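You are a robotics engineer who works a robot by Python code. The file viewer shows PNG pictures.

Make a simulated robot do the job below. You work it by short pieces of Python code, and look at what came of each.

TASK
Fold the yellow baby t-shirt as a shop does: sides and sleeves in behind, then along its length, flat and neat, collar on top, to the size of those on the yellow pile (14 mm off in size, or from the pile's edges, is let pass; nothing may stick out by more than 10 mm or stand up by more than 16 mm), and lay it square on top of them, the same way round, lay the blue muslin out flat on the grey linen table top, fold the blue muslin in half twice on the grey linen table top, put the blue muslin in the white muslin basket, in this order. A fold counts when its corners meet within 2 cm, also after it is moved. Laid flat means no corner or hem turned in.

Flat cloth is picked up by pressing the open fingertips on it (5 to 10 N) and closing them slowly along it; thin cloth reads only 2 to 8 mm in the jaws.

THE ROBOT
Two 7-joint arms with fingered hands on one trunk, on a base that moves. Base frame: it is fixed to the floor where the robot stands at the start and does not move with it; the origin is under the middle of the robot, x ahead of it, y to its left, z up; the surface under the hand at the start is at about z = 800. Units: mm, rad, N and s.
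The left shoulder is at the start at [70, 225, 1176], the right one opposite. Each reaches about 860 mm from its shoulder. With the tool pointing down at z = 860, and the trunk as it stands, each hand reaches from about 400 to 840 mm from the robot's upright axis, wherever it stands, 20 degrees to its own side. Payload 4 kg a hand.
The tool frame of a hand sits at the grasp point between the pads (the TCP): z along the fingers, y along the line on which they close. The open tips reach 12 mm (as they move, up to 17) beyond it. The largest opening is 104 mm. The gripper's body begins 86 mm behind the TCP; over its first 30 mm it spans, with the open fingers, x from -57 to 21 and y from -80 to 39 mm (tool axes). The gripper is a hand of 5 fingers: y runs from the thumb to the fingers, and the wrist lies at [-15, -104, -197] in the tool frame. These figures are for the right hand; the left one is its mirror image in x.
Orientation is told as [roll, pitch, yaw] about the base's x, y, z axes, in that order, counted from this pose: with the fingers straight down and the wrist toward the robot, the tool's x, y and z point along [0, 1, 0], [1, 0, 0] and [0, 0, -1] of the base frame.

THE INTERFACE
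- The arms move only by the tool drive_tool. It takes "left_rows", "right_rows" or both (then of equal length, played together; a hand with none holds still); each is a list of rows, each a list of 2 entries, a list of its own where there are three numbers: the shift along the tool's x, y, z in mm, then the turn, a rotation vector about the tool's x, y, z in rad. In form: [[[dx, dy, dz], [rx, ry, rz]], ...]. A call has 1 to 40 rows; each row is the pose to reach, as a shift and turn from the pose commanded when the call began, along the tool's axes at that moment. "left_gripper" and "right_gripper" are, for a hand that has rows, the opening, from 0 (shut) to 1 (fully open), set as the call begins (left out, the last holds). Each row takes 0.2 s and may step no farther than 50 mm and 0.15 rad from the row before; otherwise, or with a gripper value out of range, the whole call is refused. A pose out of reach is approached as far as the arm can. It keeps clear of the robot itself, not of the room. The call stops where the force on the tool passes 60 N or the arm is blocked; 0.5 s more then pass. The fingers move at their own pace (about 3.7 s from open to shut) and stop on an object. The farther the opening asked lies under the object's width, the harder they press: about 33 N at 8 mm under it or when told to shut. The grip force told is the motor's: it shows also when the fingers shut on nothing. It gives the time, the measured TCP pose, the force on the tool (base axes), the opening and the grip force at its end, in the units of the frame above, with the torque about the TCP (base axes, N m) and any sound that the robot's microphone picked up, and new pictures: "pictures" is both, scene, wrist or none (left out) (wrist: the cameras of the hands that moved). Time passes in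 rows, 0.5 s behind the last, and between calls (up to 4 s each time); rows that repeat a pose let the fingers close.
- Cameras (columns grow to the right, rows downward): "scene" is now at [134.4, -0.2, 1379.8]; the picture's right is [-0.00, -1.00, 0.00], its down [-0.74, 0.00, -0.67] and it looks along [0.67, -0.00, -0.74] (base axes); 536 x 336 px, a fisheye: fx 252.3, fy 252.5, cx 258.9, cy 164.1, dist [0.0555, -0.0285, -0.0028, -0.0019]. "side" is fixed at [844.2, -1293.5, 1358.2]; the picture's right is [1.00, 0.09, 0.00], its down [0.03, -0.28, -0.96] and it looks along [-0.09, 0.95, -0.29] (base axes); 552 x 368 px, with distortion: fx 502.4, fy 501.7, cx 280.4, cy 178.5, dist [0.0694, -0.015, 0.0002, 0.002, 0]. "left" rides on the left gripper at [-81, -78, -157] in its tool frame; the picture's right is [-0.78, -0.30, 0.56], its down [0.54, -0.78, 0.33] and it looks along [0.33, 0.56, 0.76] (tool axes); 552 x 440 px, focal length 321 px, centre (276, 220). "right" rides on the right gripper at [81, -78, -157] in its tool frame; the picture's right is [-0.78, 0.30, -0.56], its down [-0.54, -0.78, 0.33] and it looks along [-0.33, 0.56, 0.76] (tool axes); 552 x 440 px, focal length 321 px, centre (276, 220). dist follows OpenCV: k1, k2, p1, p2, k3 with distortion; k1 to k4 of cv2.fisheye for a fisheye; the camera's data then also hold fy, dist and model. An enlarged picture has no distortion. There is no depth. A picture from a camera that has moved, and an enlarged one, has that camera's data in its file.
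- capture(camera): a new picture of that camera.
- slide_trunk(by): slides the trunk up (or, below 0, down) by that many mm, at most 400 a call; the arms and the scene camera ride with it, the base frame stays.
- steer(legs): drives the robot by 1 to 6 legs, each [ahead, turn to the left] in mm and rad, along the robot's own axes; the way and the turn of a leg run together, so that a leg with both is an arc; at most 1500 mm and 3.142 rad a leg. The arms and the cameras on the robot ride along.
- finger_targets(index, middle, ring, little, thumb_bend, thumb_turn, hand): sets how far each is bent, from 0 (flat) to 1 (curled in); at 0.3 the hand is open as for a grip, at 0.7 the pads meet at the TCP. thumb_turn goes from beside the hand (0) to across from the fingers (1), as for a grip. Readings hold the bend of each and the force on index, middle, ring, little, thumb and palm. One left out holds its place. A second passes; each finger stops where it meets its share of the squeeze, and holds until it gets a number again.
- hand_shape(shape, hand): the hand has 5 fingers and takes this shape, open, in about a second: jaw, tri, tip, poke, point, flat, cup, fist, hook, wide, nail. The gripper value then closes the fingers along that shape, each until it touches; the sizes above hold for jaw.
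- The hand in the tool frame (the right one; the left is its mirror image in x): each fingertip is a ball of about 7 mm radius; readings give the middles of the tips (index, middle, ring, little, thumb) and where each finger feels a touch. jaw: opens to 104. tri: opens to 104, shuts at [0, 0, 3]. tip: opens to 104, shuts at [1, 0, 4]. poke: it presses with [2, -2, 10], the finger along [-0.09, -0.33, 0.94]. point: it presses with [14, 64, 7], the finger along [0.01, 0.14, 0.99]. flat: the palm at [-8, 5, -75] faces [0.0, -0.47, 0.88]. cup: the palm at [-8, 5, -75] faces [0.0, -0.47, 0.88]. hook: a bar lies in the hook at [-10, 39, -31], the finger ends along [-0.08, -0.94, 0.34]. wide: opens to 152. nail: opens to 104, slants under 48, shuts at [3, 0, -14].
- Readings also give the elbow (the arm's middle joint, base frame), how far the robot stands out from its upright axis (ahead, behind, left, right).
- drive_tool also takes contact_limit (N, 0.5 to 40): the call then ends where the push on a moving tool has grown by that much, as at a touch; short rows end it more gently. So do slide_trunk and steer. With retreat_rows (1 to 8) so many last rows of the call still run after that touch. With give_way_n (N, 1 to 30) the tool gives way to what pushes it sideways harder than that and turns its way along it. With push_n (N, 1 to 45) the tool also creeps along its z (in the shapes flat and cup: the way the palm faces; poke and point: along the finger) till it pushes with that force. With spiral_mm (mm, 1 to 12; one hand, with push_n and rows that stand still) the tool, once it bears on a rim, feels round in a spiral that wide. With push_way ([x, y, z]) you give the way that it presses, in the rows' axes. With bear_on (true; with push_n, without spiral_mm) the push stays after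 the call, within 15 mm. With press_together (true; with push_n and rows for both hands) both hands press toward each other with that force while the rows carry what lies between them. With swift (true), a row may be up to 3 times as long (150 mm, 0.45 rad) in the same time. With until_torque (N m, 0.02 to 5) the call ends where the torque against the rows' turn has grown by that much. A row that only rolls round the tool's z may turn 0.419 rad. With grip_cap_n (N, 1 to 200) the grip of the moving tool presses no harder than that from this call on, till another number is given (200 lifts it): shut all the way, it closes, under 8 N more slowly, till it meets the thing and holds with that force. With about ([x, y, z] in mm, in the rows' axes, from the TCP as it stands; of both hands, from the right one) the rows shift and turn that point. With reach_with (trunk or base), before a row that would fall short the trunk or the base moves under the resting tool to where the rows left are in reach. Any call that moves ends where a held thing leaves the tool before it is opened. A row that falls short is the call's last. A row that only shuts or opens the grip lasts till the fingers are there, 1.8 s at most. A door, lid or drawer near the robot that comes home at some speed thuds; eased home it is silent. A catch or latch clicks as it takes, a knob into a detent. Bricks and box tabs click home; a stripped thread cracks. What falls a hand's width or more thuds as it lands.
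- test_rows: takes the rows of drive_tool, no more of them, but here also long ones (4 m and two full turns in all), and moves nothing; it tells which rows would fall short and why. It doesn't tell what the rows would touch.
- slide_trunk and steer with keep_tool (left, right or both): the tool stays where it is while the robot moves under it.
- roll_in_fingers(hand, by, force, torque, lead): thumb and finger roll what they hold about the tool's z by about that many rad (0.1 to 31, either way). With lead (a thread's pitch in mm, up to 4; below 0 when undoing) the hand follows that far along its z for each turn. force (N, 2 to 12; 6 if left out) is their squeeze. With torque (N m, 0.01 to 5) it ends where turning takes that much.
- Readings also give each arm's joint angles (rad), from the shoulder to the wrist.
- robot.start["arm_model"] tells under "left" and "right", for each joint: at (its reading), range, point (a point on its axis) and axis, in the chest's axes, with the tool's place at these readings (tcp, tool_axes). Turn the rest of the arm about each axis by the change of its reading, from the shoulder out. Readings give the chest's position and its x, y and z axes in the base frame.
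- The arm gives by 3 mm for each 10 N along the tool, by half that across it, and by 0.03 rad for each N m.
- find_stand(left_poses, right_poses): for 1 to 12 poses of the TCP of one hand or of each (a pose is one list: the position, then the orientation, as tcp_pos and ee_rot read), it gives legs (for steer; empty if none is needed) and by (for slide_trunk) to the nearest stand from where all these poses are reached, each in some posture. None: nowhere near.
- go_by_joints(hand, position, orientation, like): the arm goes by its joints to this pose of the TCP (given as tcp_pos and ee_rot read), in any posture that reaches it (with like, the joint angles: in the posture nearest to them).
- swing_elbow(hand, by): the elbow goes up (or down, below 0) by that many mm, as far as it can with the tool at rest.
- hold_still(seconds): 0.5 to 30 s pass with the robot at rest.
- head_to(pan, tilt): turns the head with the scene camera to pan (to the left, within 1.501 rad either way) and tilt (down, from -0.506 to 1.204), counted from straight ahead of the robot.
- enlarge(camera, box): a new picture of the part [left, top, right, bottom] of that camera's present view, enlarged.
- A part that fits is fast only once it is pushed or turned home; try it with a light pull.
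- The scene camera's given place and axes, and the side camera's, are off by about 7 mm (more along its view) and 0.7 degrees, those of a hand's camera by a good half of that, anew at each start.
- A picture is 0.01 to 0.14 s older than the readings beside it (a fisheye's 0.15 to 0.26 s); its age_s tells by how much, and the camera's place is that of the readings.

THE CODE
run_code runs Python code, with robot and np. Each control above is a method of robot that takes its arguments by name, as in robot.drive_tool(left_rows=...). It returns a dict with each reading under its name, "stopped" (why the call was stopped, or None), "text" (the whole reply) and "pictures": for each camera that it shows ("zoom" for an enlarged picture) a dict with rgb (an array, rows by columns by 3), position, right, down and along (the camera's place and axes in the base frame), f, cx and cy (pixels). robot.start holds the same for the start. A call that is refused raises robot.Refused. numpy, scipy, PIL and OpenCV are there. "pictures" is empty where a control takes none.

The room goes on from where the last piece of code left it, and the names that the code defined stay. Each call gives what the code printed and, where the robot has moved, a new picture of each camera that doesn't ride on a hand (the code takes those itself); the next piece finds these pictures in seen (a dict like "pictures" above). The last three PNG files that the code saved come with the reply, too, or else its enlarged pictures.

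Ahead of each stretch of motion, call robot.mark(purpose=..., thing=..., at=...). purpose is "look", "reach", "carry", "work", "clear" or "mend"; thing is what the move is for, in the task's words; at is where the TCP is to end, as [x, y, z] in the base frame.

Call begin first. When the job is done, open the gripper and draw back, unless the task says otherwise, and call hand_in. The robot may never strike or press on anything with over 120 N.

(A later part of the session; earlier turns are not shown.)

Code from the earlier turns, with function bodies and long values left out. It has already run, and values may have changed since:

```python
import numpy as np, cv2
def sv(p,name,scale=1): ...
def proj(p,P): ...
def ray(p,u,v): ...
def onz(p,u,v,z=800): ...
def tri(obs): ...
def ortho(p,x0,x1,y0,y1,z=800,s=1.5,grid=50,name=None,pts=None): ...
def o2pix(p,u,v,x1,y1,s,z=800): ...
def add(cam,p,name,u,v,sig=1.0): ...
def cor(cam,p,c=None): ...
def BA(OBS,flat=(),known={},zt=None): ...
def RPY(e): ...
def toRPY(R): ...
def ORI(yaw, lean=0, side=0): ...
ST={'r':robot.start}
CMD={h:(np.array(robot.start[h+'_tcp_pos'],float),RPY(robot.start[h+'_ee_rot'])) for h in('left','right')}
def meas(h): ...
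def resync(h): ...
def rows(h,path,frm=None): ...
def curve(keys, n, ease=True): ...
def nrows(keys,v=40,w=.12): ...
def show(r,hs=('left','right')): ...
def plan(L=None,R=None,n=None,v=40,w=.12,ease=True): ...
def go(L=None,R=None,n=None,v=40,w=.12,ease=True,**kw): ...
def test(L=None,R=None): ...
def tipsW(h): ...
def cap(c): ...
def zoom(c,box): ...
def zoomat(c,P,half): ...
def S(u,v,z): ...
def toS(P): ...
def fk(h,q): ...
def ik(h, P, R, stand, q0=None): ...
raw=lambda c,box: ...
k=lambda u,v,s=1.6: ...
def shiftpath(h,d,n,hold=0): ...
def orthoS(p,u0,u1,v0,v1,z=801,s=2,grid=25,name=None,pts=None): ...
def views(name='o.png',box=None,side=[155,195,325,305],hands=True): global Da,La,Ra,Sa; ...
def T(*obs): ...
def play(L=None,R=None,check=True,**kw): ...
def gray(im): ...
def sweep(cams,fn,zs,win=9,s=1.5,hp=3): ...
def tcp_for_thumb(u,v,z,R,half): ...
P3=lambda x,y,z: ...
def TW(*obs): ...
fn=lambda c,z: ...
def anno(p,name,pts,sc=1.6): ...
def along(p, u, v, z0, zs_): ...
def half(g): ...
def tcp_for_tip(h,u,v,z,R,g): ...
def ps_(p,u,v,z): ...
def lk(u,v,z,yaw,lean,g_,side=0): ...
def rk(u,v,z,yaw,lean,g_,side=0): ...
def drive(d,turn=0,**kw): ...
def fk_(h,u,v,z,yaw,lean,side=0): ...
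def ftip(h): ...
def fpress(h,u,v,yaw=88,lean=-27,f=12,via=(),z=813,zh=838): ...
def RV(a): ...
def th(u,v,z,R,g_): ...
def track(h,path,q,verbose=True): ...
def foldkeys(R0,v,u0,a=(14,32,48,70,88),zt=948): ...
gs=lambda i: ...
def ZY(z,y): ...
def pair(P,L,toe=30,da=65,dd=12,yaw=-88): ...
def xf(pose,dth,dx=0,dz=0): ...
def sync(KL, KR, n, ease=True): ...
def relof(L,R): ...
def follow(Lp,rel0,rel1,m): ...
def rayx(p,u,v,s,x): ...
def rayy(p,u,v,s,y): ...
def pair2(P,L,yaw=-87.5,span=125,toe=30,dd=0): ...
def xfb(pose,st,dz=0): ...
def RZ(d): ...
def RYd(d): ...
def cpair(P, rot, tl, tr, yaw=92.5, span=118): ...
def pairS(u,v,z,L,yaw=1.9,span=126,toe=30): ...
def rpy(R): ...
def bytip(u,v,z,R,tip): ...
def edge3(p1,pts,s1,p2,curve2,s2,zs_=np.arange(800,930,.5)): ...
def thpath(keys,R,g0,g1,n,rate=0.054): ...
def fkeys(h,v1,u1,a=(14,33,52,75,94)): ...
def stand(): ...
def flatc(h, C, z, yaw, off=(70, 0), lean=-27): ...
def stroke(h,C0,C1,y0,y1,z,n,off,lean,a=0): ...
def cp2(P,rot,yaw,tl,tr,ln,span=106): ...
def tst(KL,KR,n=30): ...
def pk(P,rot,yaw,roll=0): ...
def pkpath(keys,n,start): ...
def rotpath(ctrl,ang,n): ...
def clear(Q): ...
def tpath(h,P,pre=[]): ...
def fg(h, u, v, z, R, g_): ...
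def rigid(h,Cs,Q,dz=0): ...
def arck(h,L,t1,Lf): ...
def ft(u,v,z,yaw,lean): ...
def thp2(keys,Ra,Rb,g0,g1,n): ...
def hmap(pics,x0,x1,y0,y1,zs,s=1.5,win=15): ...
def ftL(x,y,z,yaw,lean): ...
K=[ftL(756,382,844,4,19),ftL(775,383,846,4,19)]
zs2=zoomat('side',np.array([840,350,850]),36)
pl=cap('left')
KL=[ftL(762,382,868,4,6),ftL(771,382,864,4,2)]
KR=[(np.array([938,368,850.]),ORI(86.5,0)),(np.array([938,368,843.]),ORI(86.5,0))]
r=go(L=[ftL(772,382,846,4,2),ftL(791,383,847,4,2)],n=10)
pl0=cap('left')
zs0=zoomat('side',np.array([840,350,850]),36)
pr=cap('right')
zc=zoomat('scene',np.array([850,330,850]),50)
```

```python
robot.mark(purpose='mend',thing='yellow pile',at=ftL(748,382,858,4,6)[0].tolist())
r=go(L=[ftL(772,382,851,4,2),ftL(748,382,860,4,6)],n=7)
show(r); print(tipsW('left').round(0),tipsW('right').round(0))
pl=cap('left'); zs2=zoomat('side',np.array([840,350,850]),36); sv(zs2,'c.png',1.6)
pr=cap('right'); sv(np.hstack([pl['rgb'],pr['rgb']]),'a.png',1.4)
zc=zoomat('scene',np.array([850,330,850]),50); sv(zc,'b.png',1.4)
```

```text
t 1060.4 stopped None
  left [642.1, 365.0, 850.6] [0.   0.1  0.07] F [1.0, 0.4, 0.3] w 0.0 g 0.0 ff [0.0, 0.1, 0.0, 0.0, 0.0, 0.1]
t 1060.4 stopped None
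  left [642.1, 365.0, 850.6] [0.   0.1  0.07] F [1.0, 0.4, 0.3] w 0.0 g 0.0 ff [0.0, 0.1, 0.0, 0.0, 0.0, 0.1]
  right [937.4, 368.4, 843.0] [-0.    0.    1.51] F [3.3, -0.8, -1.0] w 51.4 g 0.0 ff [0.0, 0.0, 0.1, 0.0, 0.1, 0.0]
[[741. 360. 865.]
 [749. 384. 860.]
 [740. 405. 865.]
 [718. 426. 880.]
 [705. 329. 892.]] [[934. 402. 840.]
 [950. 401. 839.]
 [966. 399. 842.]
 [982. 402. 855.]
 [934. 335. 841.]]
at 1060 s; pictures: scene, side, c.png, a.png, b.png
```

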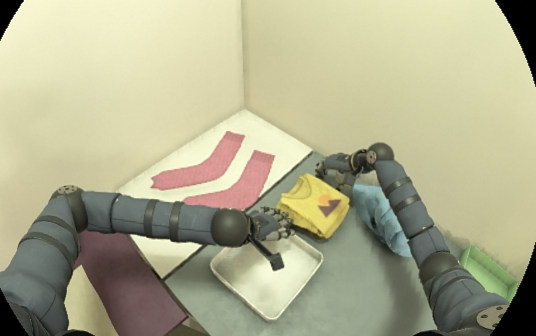

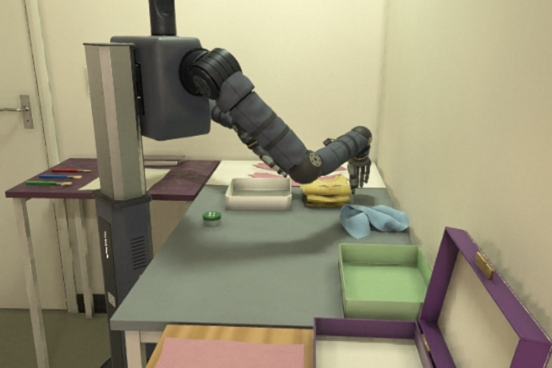

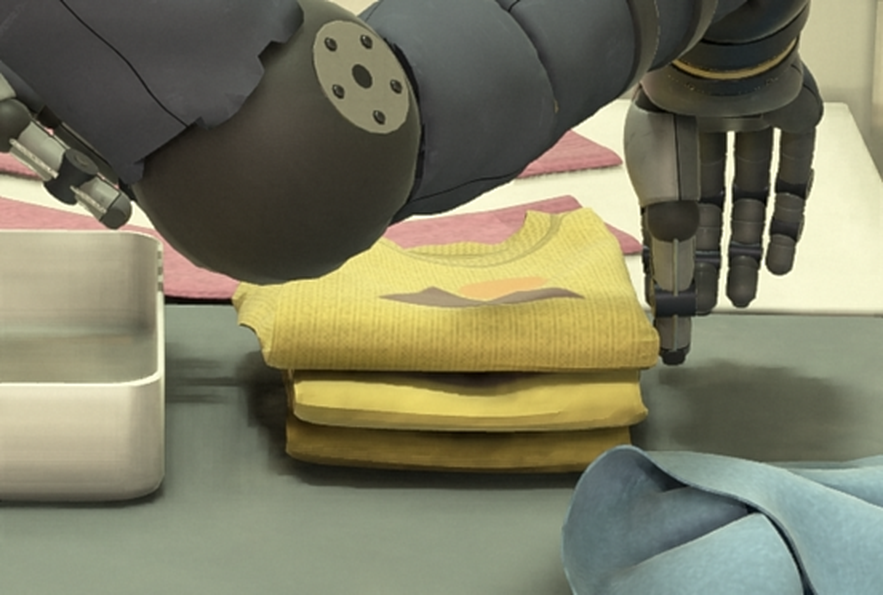

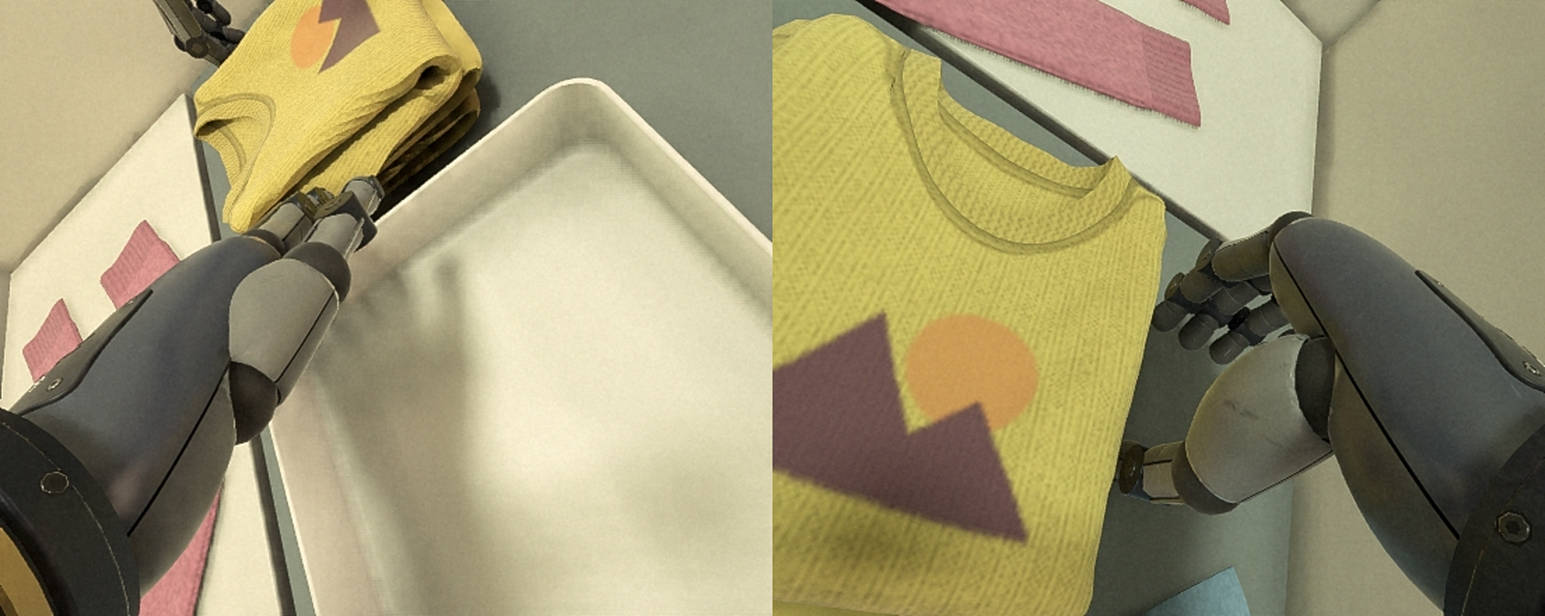

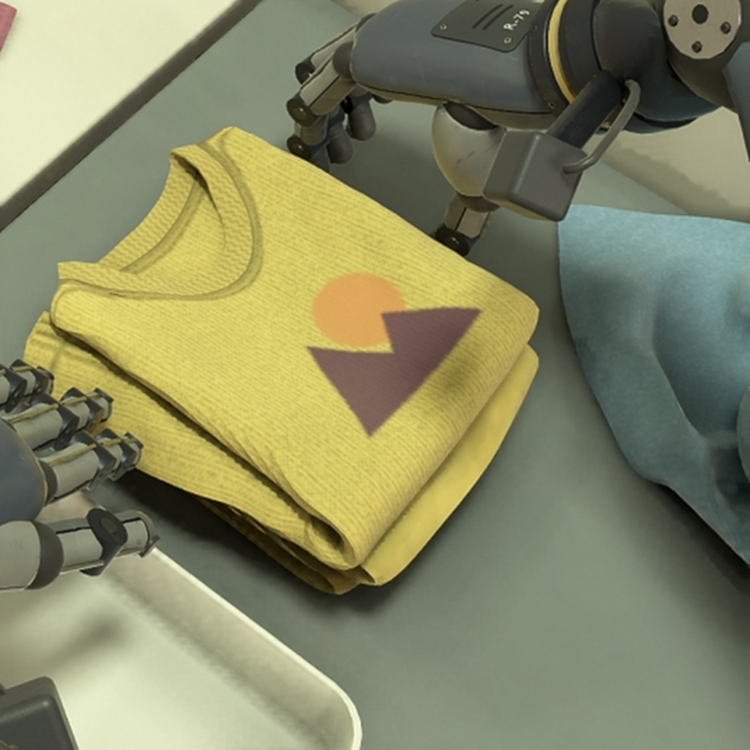

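```python
pr0,Rr0=CMD['right']
robot.mark(purpose='mend',thing='yellow baby t-shirt',at=[880,450,930])
KL=[ftL(742,390,890,6,10),ftL(735,440,935,20,22)]
KR=[(pr0+[8,0,22],Rr0),(np.array([900,440,930.]),ORI(100,18))]
print(tst(KL,KR,12))
r=play(**sync(KL,KR,12))
r=robot.hand_shape(shape='jaw',hand='left'); ST['r']=r
pl=cap('left'); pr=cap('right'); sv(np.hstack([pl['rgb'],pr['rgb']]),'a.png',1.4)
zs2=zoomat('side',np.array([840,350,850]),36); sv(zs2,'c.png',1.6)
zc=zoomat('scene',np.array([835,350,850]),42); sv(zc,'b.png',1.5)
```

```text
['every row is in reach']
t 1063.4 stopped None
  left [639.5, 395.4, 955.7] [0.   0.38 0.35] F [1.0, 0.6, -0.2] w 0.0 g 0.1 ff [0.0, 0.1, 0.1, 0.0, 0.0, 0.1]
  right [899.1, 440.2, 930.0] [0.   0.31 1.75] F [1.4, 1.8, -0.5] w 51.4 g 0.1 ff [0.0, 0.0, 0.1, 0.0, 0.1, 0.0]
at 1064 s; pictures: scene, side, a.png, c.png, b.png
```

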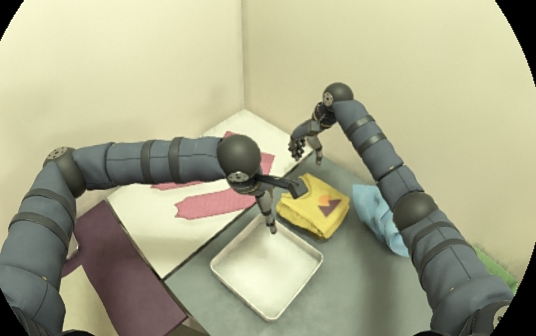

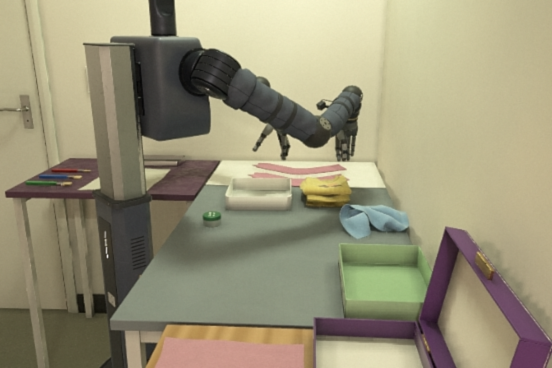

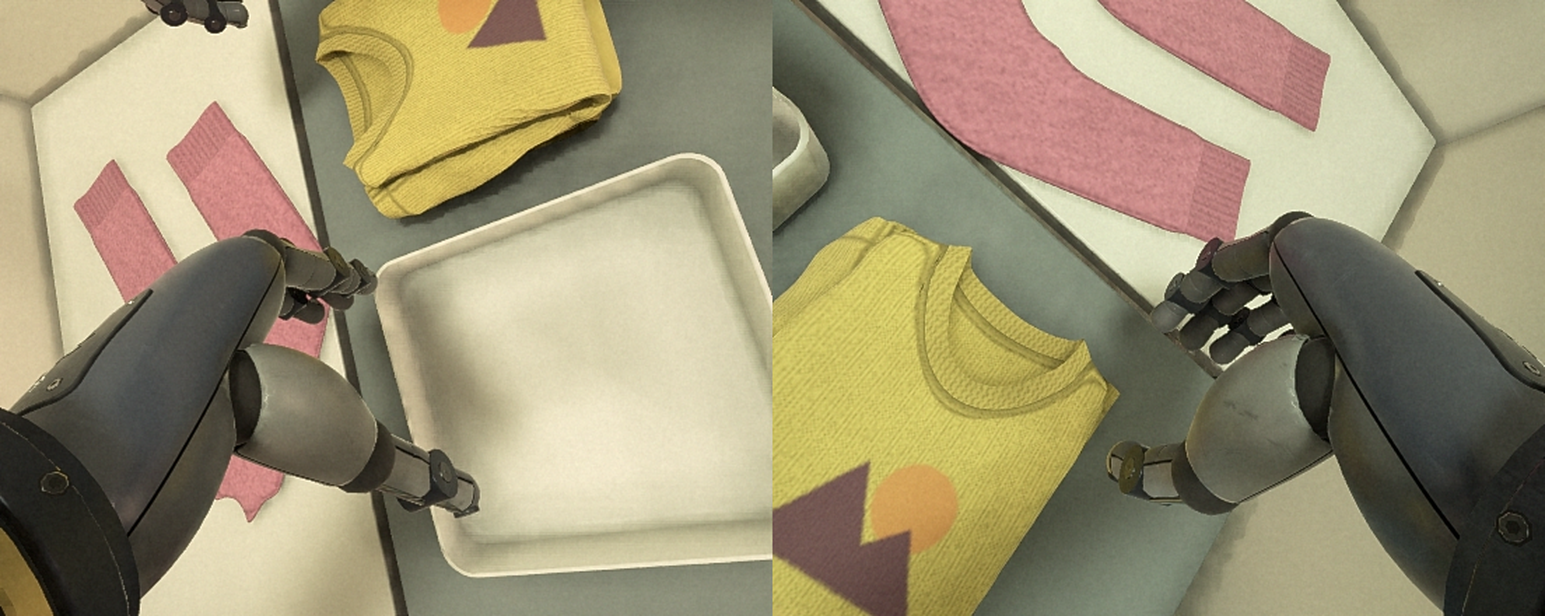

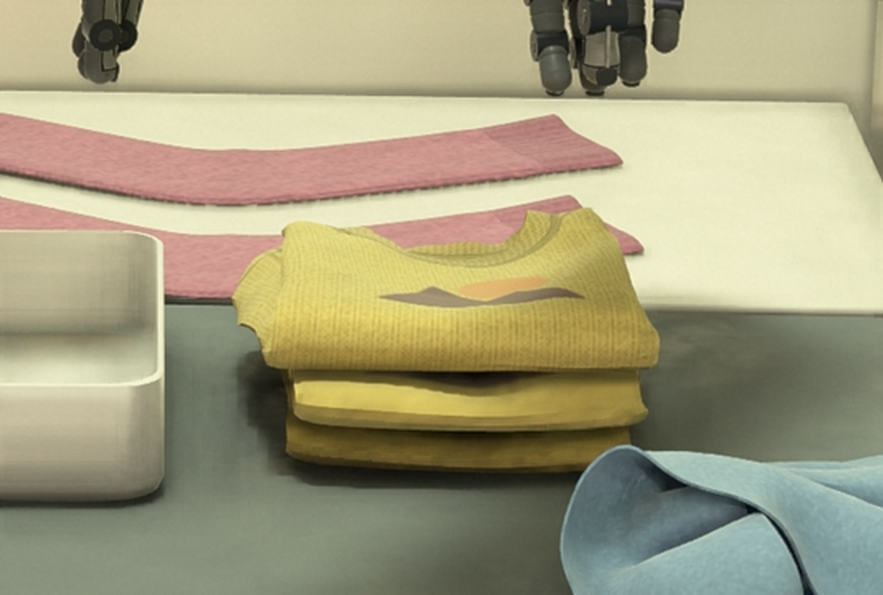

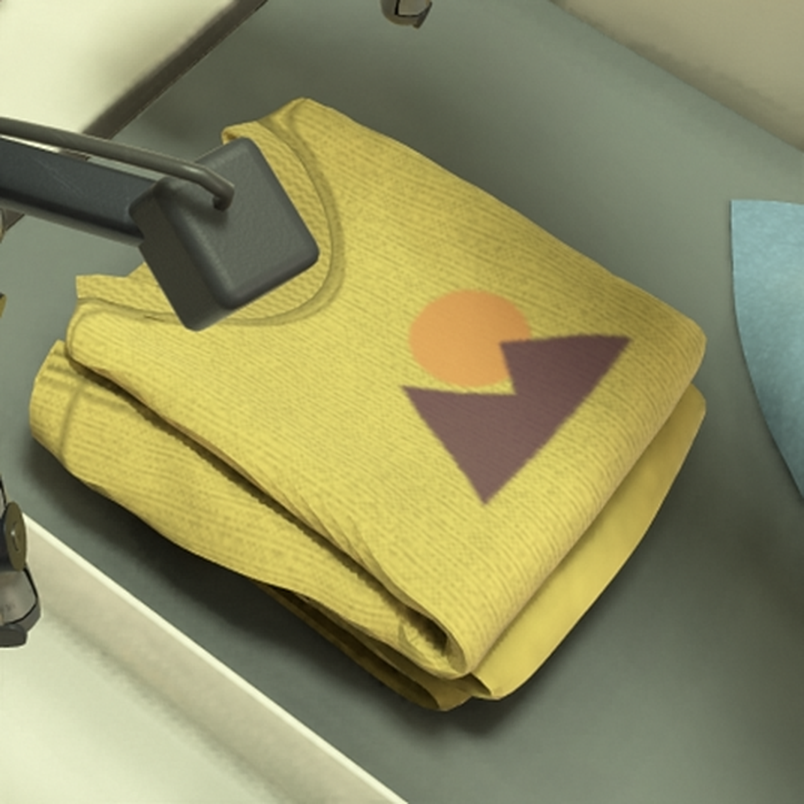

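```python
zl=zoomat('left',np.array([790,370,850]),105); sv(zl,'a.png',1.5)
zr=zoomat('right',np.array([790,400,855]),90); sv(zr,'b.png',1.5)
print(zl['position'],zr['position'])
print('fold near',TW((zc,463,668,1.5),(zs2,264,350,1.6)),'far',TW((zc,705,345,1.5),(zs2,659,345,1.6)))
print('pile fold near',TW((zc,497,698,1.5),(zs2,294,410,1.6)),'far',TW((zc,706,400,1.5),(zs2,648,415,1.6)))
print('low near',TW((zc,445,710,1.5),(zs2,287,450,1.6)))
ortho(zl,730,900,230,470,846,3.4,25,name='c.png')
```

```text
[ 653.21656354  308.67411541 1138.44206856] [ 825.02200128  397.92701841 1104.48349372]
fold near (array([772.4, 270.9, 849.9]), array([1.3, 1.3])) far (array([925.6, 282.2, 851.7]), array([1.8, 1.8]))
pile fold near (array([784.4, 261.3, 828. ]), array([0.5, 0.5])) far (array([923.6, 273.6, 826.7]), array([0.3, 0.3]))
low near (array([781.2, 272.9, 807. ]), array([0.2, 0.2]))
at 1064 s; pictures: a.png, b.png, c.png
```

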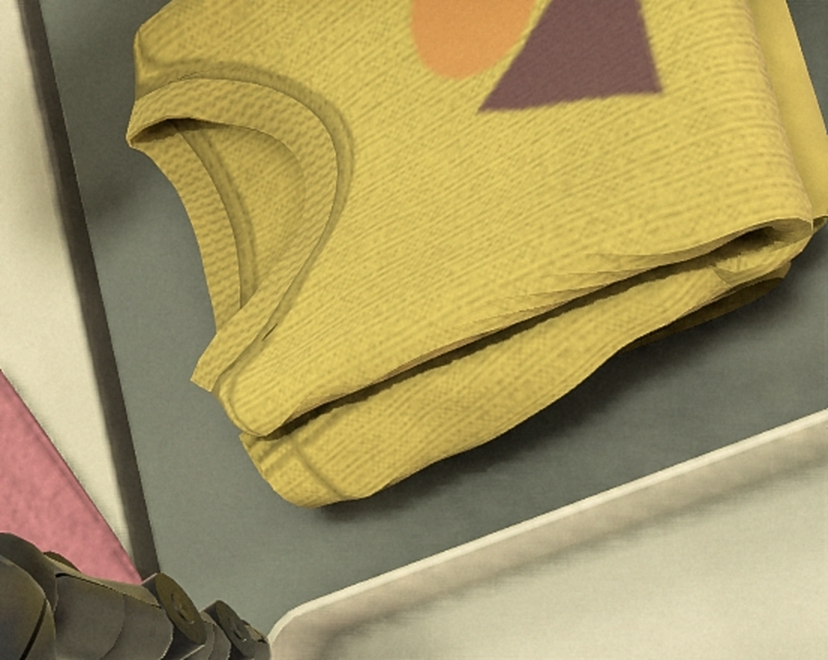

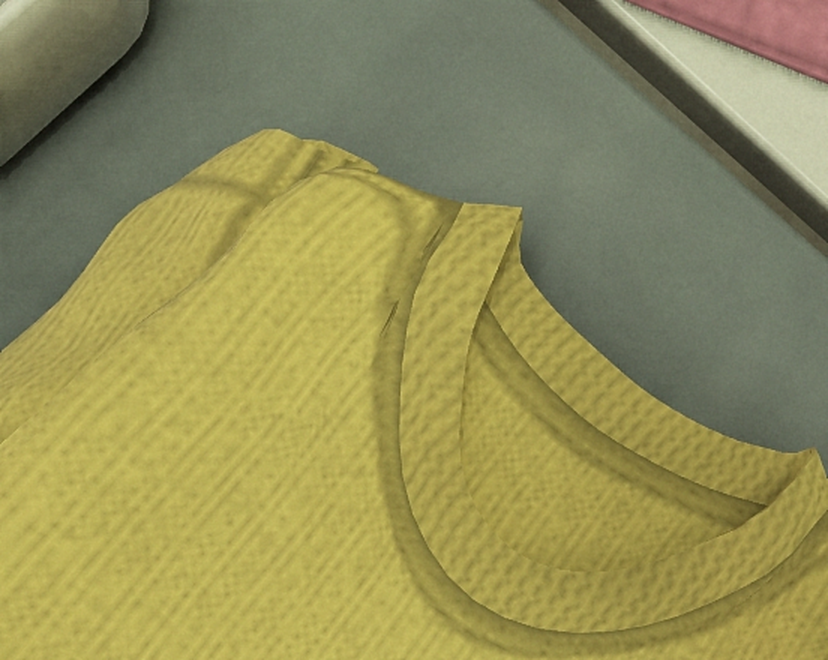

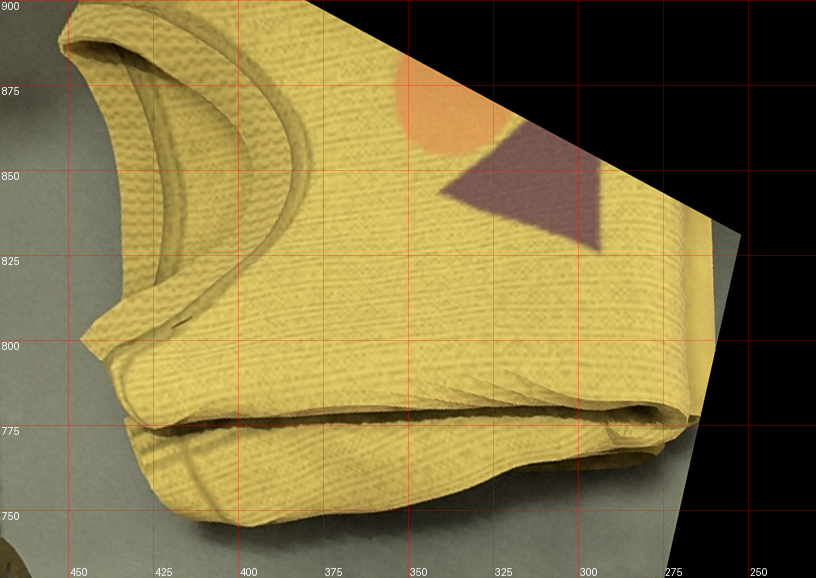

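```python
def edge3W(p1,pts,s1,p2,curve2,s2,zs_=np.arange(815,900,.5)):
    C=np.array([k(u,v,s2) for u,v in curve2]); C=np.concatenate([np.linspace(C[i],C[i+1],40) for i in range(len(C)-1)])
    for u,v in pts:
        X=np.array([onz(p1,*k(u,v,s1),z) for z in zs_]); q=proj(p2,X); d=np.linalg.norm(q[:,None]-C[None],axis=2).min(1); i=d.argmin()
        print((u,v),X[i].round(0),round(d[i],1))
print('tip',TW((zl,191,378,1.5),(zr,521,207,1.5)),'seam top',TW((zl,212,392,1.5),(zr,462,203,1.5)))
print('inner edge');edge3W(zr,[(500,265),(485,310),(468,380),(462,440),(475,500)],1.5,zl,[(191,378),(216,332),(245,308),(275,275),(295,230),(302,180),(290,140)],1.5)
print('back band edge');edge3W(zr,[(522,265),(560,320),(620,375),(700,425)],1.5,zl,[(216,332),(205,275),(185,210),(160,170),(130,145)],1.5)
print('stitch x seam',TW((zl,292,452,1.5),(zr,255,198,1.5)),'flap corner',TW((zl,240,435,1.5),(zr,378,168,1.5)))
Hm,Cm=hmap([zl,zr],740,860,330,460,np.arange(825,885,1.0),2.5,21)
ys=list(range(448,332,-8)); print('x\\y',' '.join('%4d'%y for y in ys))
for x in range(852,742,-7):
    print(x,' '.join('%4d'%Hm[int((860-x)*2.5),int((460-y)*2.5)] if Cm[int((860-x)*2.5),int((460-y)*2.5)]>0.5 else '   .' for y in ys))
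```

```text
tip (array([799.9, 445.2, 847.3]), array([0.1, 0.1])) seam top (array([791.9, 437.8, 849.5]), array([0.3, 0.3]))
inner edge
(500, 265) [806. 433. 854.] 0.3
(485, 310) [810. 424. 854.] 0.3
(468, 380) [817. 412. 852.] 0.0
(462, 440) [824. 403. 854.] 0.4
(475, 500) [833. 396. 856.] 0.0
back band edge
(522, 265) [808. 436. 850.] 7.9
(560, 320) [821. 433. 850.] 0.3
(620, 375) [837. 431. 855.] 0.2
(700, 425) [853. 432. 874.] 0.0
stitch x seam (array([765.8, 414.9, 847.6]), array([1.7, 1.7])) flap corner (array([776.5, 432.6, 846.6]), array([0.1, 0.1]))
x\y  448  440  432  424  416  408  400  392  384  376  368  360  352  344  336
852    .  850  852  851  850    .  848    .  857    .    .    .    .    .    .
845    .  845  852  851  849    .    .    .    .  857    .    .    .    .    .
838    .    .    .    .  849    .    .    .    .    .    .    .    .    .    .
831    .  843    .    .  849    .    .    .  856    .    .    .    .    .    .
824    .  842    .    .  850    .    .    .    .    .    .    .    .    .    .
817    .  843    .    .    .    .    .    .    .    .    .    .    .    .    .
810    .  849    .  856  856    .  859    .    .    .    .    .    .    .    .
803    .    .  836  856    .  858  859  860    .  830    .    .    .    .    .
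796  843    .    .  856    .  858    .    .    .    .    .    .    .    .    .
789    .    .    .  858    .    .    .    .    .    .    .    .    .    .    .
782    .    .  860    .    .    .    .    .    .    .    .    .    .    .    .
775    .    .    .    .    .    .  856    .    .    .    .    .    .    .    .
768  878    .  855    .    .  847  856    .  875    .    .    .    .    .    .
761    .    .    .    .    .    .    .    .    .    .    .    .    .    .    .
754    .    .  832  833  830  829    .    .  830  830    .    .    .    .    .
747    .    .    .    .  829  829  830  857    .    .  839    .    .    .    .
at 1064 s; pictures: none, as the robot has not moved
```

```python
Rg=ORI(94,0)
r=robot.hand_shape(shape='flat',hand='left'); ST['r']=r
KR=[(np.array([800,405,900.]),ORI(95,4)),(np.array([790,399,865.]),Rg)]
KL=[ftL(735,400,905,10,8),ftL(738,385,872,5,-8)]
print(tst(KL,KR,14))
robot.mark(purpose='mend',thing='yellow baby t-shirt',at=[790,399,865])
r=play(**sync(KL,KR,14),rg=0.34)
print(tipsW('right').round(0),tipsW('left').round(0))
pl=cap('left'); pr=cap('right'); sv(np.hstack([pl['rgb'],pr['rgb']]),'a.png',1.4)
zl=zoomat('left',np.array([780,390,855]),70); sv(zl,'b.png',1.5)
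```

```text
['every row is in reach']
t 1068.4 stopped None
  left [637.7, 367.1, 837.3] [ 0.01 -0.14  0.08] F [-0.5, 0.0, 2.6] w 95.9 g 0.0 ff [0.1, 0.0, 0.0, 0.0, 0.0, 0.0]
  right [789.6, 399.4, 865.3] [0.   0.   1.64] F [0.7, 1.1, 0.7] w 35.7 g 0.0 ff [0.0, 0.1, 0.0, 0.0, 0.1, 0.0]
[[782. 424. 861.]
 [799. 425. 861.]
 [815. 427. 865.]
 [830. 430. 877.]
 [791. 374. 862.]] [[730. 364. 875.]
 [738. 386. 873.]
 [729. 407. 875.]
 [703. 427. 885.]
 [691. 329. 892.]]
at 1068 s; pictures: scene, side, a.png, b.png
```

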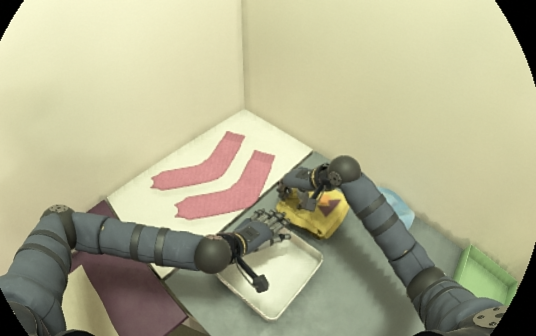

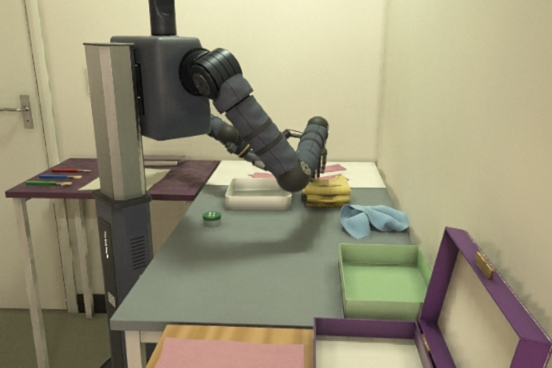

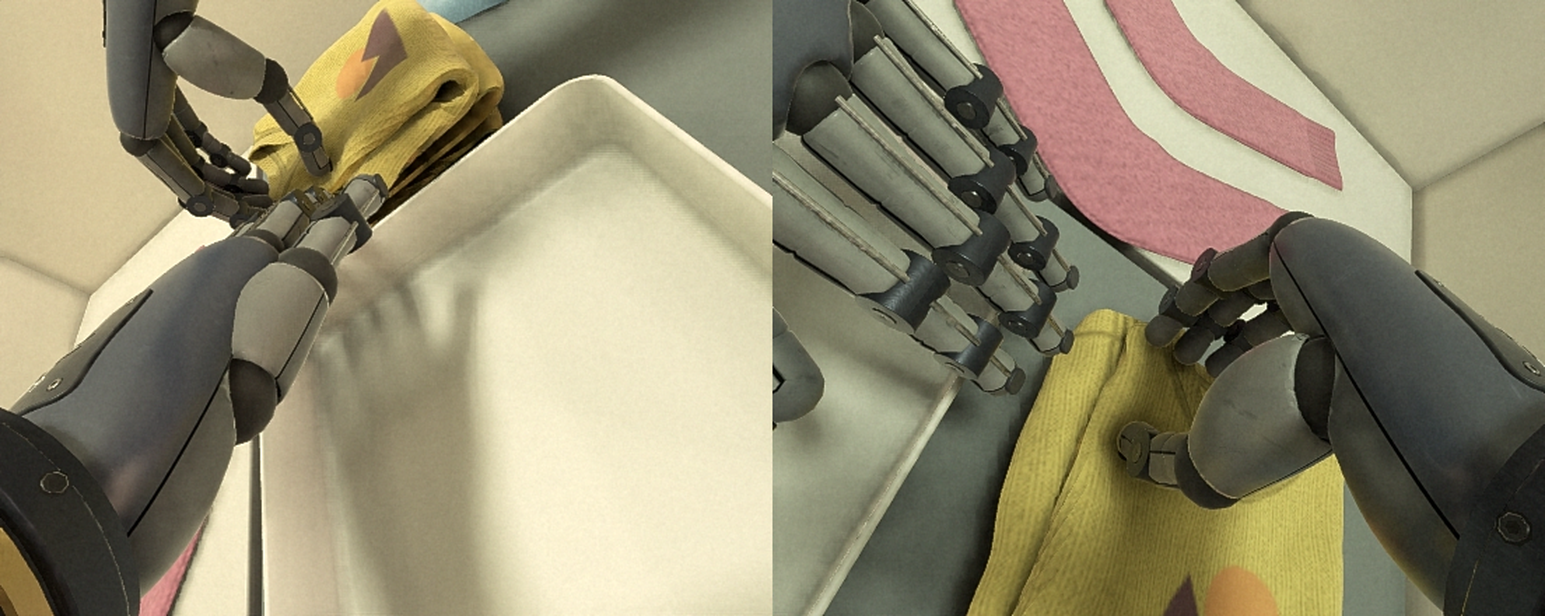

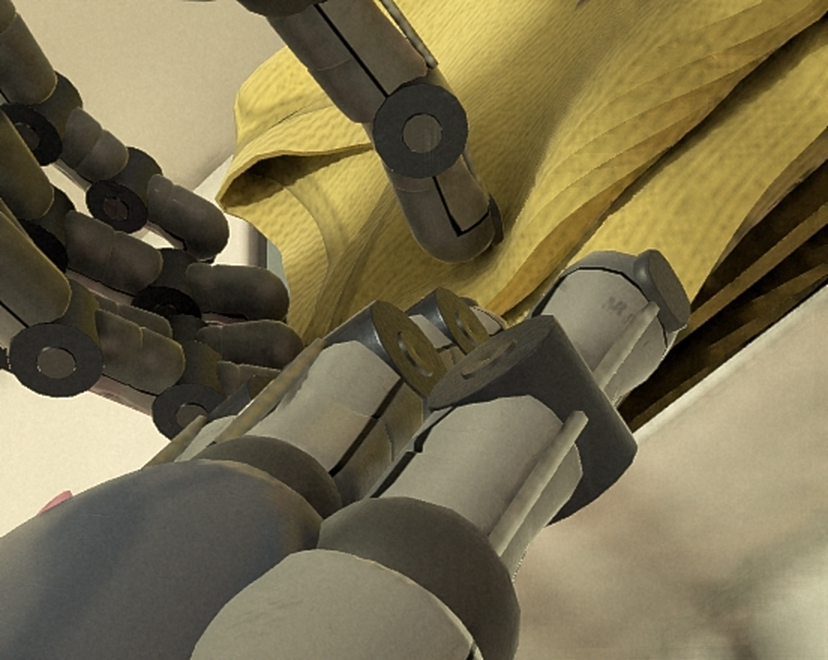

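```python
show(ST['r'])
r=play(R=shiftpath('right',[0.4,-6,0],4,1),rg=0.1)
print(tipsW('right').round(0))
zr=zoomat('right',np.array([785,395,858]),110); sv(zr,'a.png',1.5)
zl=zoomat('left',np.array([780,390,862]),70); sv(zl,'b.png',1.5)
zc=zoomat('scene',np.array([800,370,850]),36); sv(zc,'c.png',1.5)
```

```text
t 1068.4 stopped None
  left [637.7, 367.1, 837.3] [ 0.01 -0.14  0.08] F [-0.5, 0.0, 2.6] w 95.9 g 0.0 ff [0.1, 0.0, 0.0, 0.0, 0.0, 0.0]
  right [789.6, 399.4, 865.3] [0.   0.   1.64] F [0.7, 1.1, 0.7] w 35.7 g 0.0 ff [0.0, 0.1, 0.0, 0.0, 0.1, 0.0]
t 1069.9 stopped None
  right [789.6, 393.0, 864.8] [-0.   -0.    1.64] F [0.1, 0.8, 0.5] w 7.3 g 3.2 ff [0.0, 0.1, 0.0, 0.1, 0.0, 0.1]
[[783. 399. 862.]
 [800. 404. 862.]
 [816. 401. 866.]
 [832. 404. 877.]
 [790. 389. 865.]]
at 1070 s; pictures: scene, side, a.png, b.png, c.png
```

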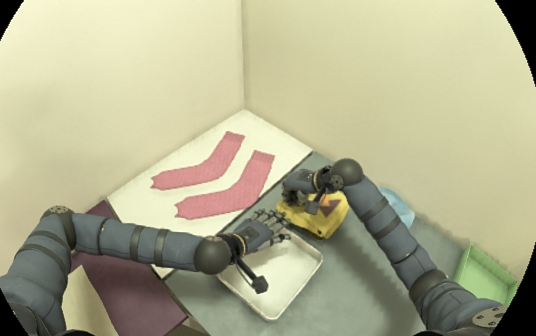

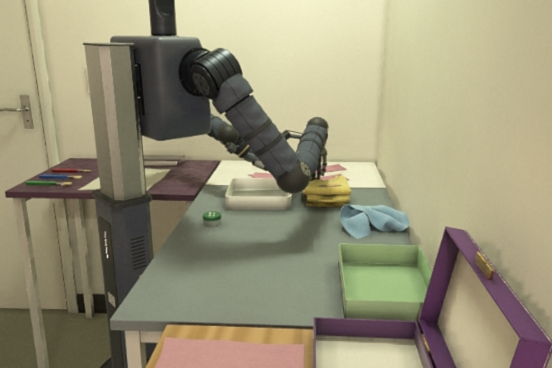

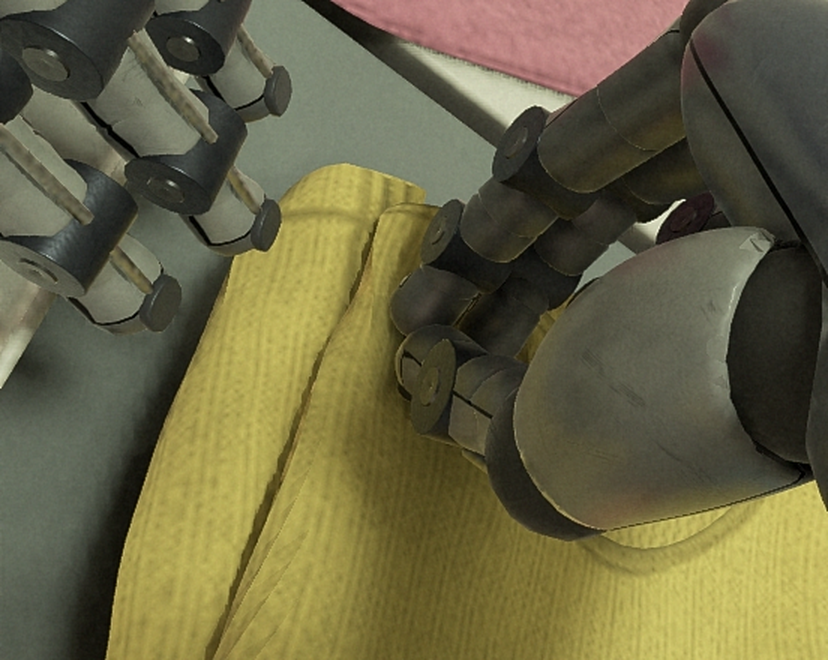

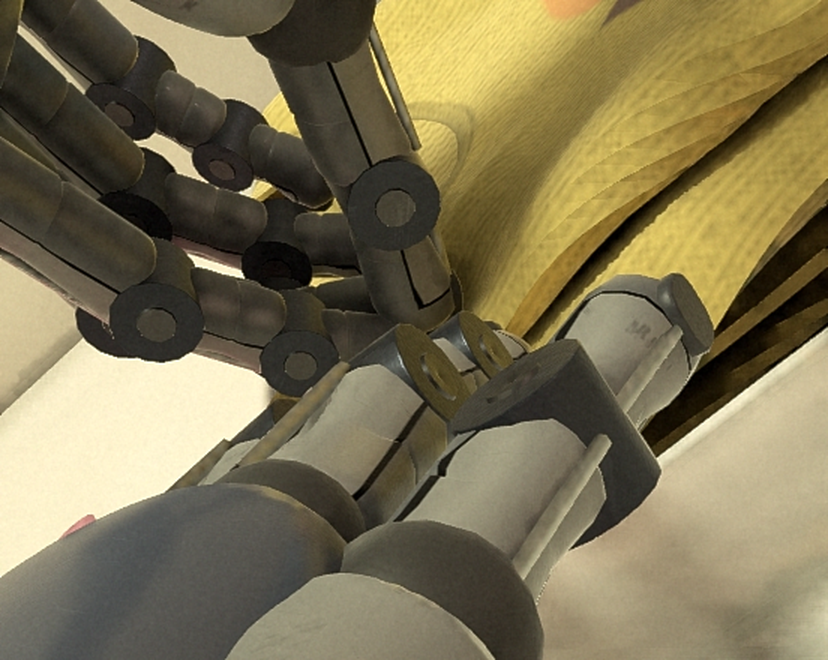

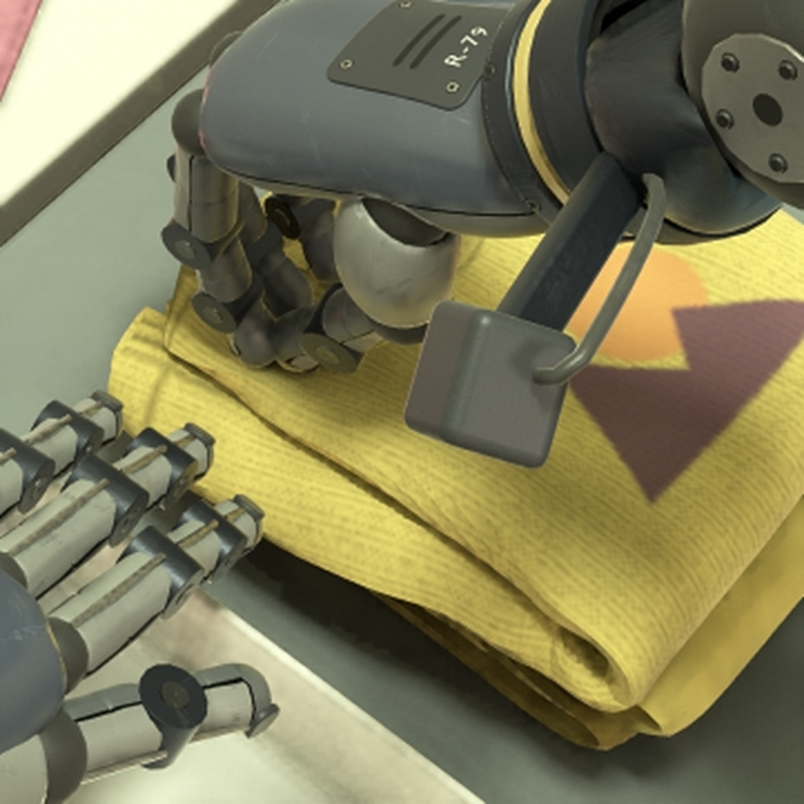

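```python
Rg=ORI(25,0)
KR=[(np.array([791,398,885.]),ORI(85,0)),(np.array([794,410,886.]),ORI(35,0)),(np.array([794,412,860.5]),Rg)]
print(tpath('right',curve([CMD['right']]+KR,16)))
robot.mark(purpose='mend',thing='yellow baby t-shirt',at=[794,412,860])
pl0,Rl0=CMD['left']
r=play(**sync([(pl0+[-6,-2,0],Rl0),(pl0+[-14,-6,2],Rl0),(pl0+[-16,-6,2],Rl0)],KR,16),rg=0.49)
print(tipsW('right').round(0))
zr=zoomat('right',np.array([790,405,858]),130); sv(zr,'a.png',1.5)
zl=zoomat('left',np.array([780,390,862]),70); sv(zl,'b.png',1.5)
zc=zoomat('scene',np.array([800,390,850]),36); sv(zc,'c.png',1.5)
```

```text
['every row is in reach']
t 1073.5 stopped None
  left [622.0, 361.0, 839.0] [ 0.   -0.14  0.08] F [1.6, 0.5, 0.6] w 95.9 g 0.1 ff [0.0, 0.0, 0.0, 0.0, 0.1, 0.0]
  right [793.5, 412.2, 860.5] [ 0.   -0.    0.44] F [0.2, 0.0, 0.5] w 49.7 g 0.0 ff [0.0, 0.0, 0.0, 0.0, 0.0, 0.0]
[[821. 432. 857.]
 [828. 416. 857.]
 [835. 401. 860.]
 [843. 388. 873.]
 [764. 399. 857.]]
at 1074 s; pictures: scene, side, a.png, b.png, c.png
```

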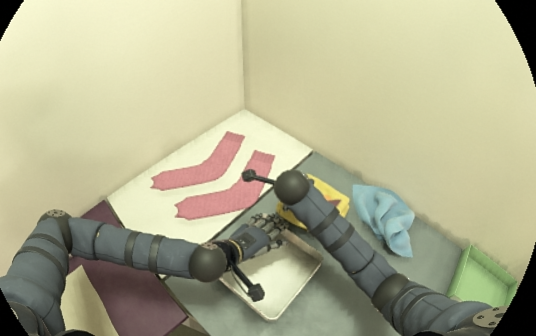

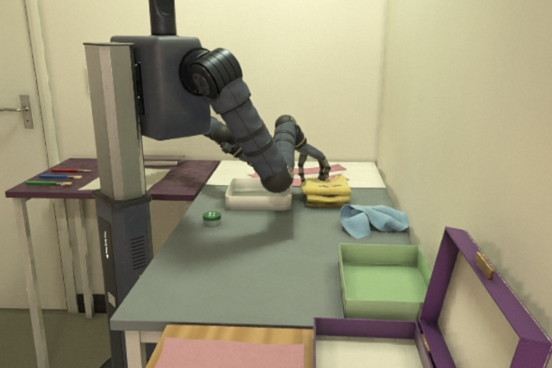

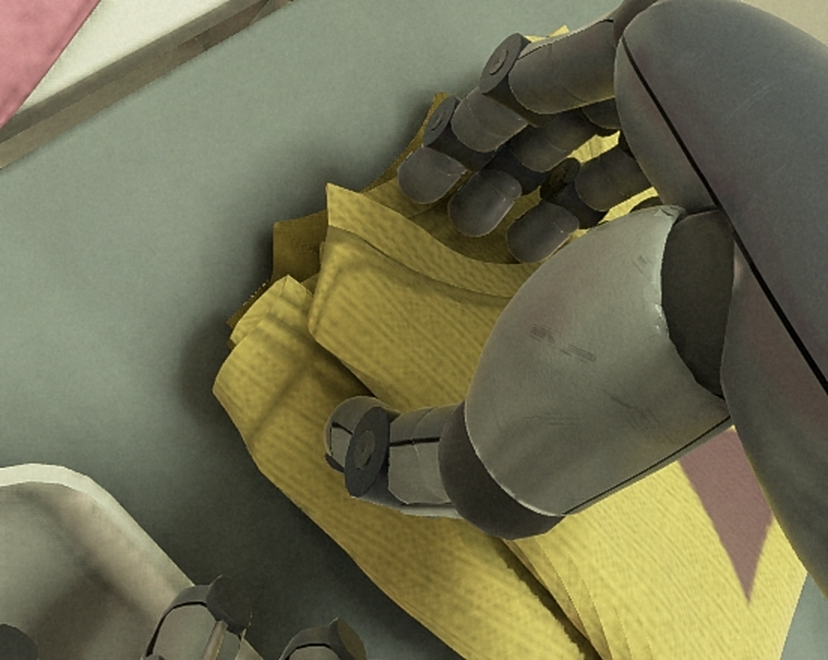

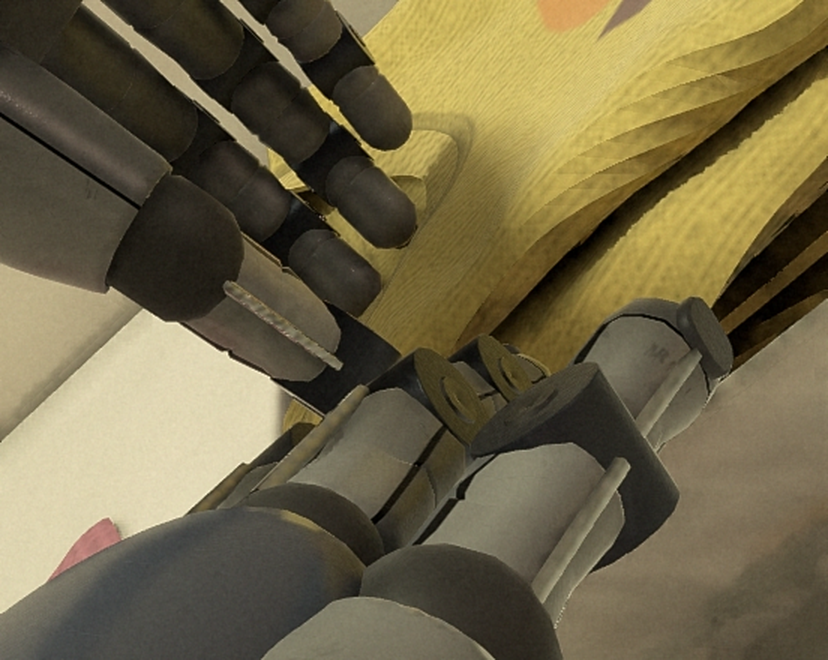

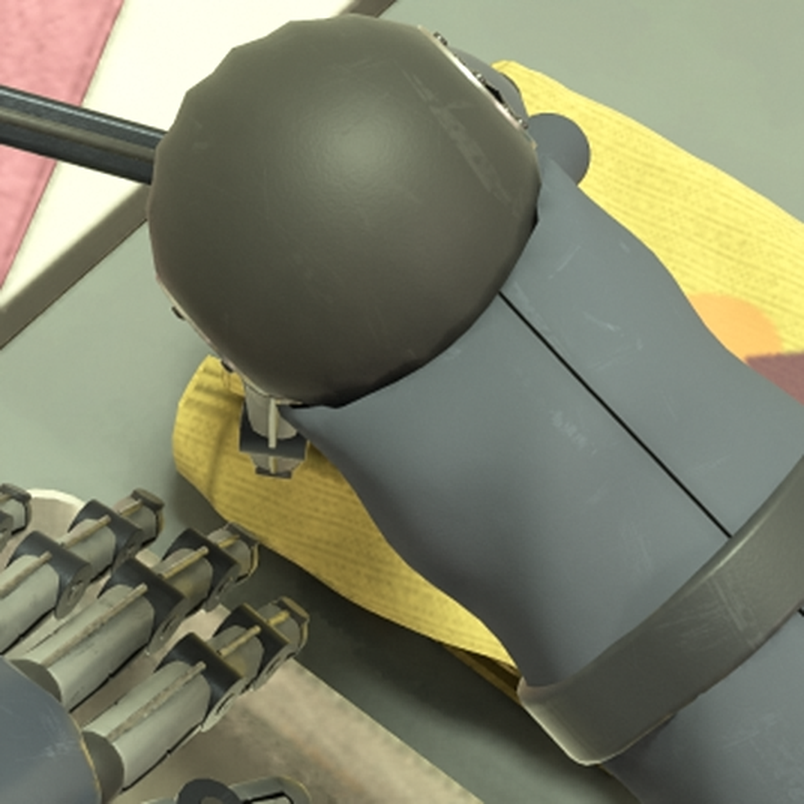

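```python
p0,R0=CMD['right']
dz=[-2,-2.5,-2.5,-2.5,-2,0]
r=play(R=[(p0+[0,0,d_],R0) for d_ in dz],rg=0.16)
print(tipsW('right').round(0))
zr=zoomat('right',np.array([790,405,858]),130); sv(zr,'a.png',1.5)
zl=zoomat('left',np.array([780,390,862]),70); sv(zl,'b.png',1.5)
zs2=zoomat('side',np.array([820,390,860]),24); sv(zs2,'c.png',1.5)
```

```text
t 1075.2 stopped None
  right [793.8, 412.4, 860.5] [ 0.   -0.    0.44] F [1.0, -1.3, 0.7] w 12.9 g 3.1 ff [0.0, 0.0, 0.0, 0.1, 0.0, 0.0]
[[801. 423. 858.]
 [809. 407. 858.]
 [815. 391. 860.]
 [822. 379. 872.]
 [787. 410. 859.]]
at 1076 s; pictures: scene, side, a.png, b.png, c.png
```

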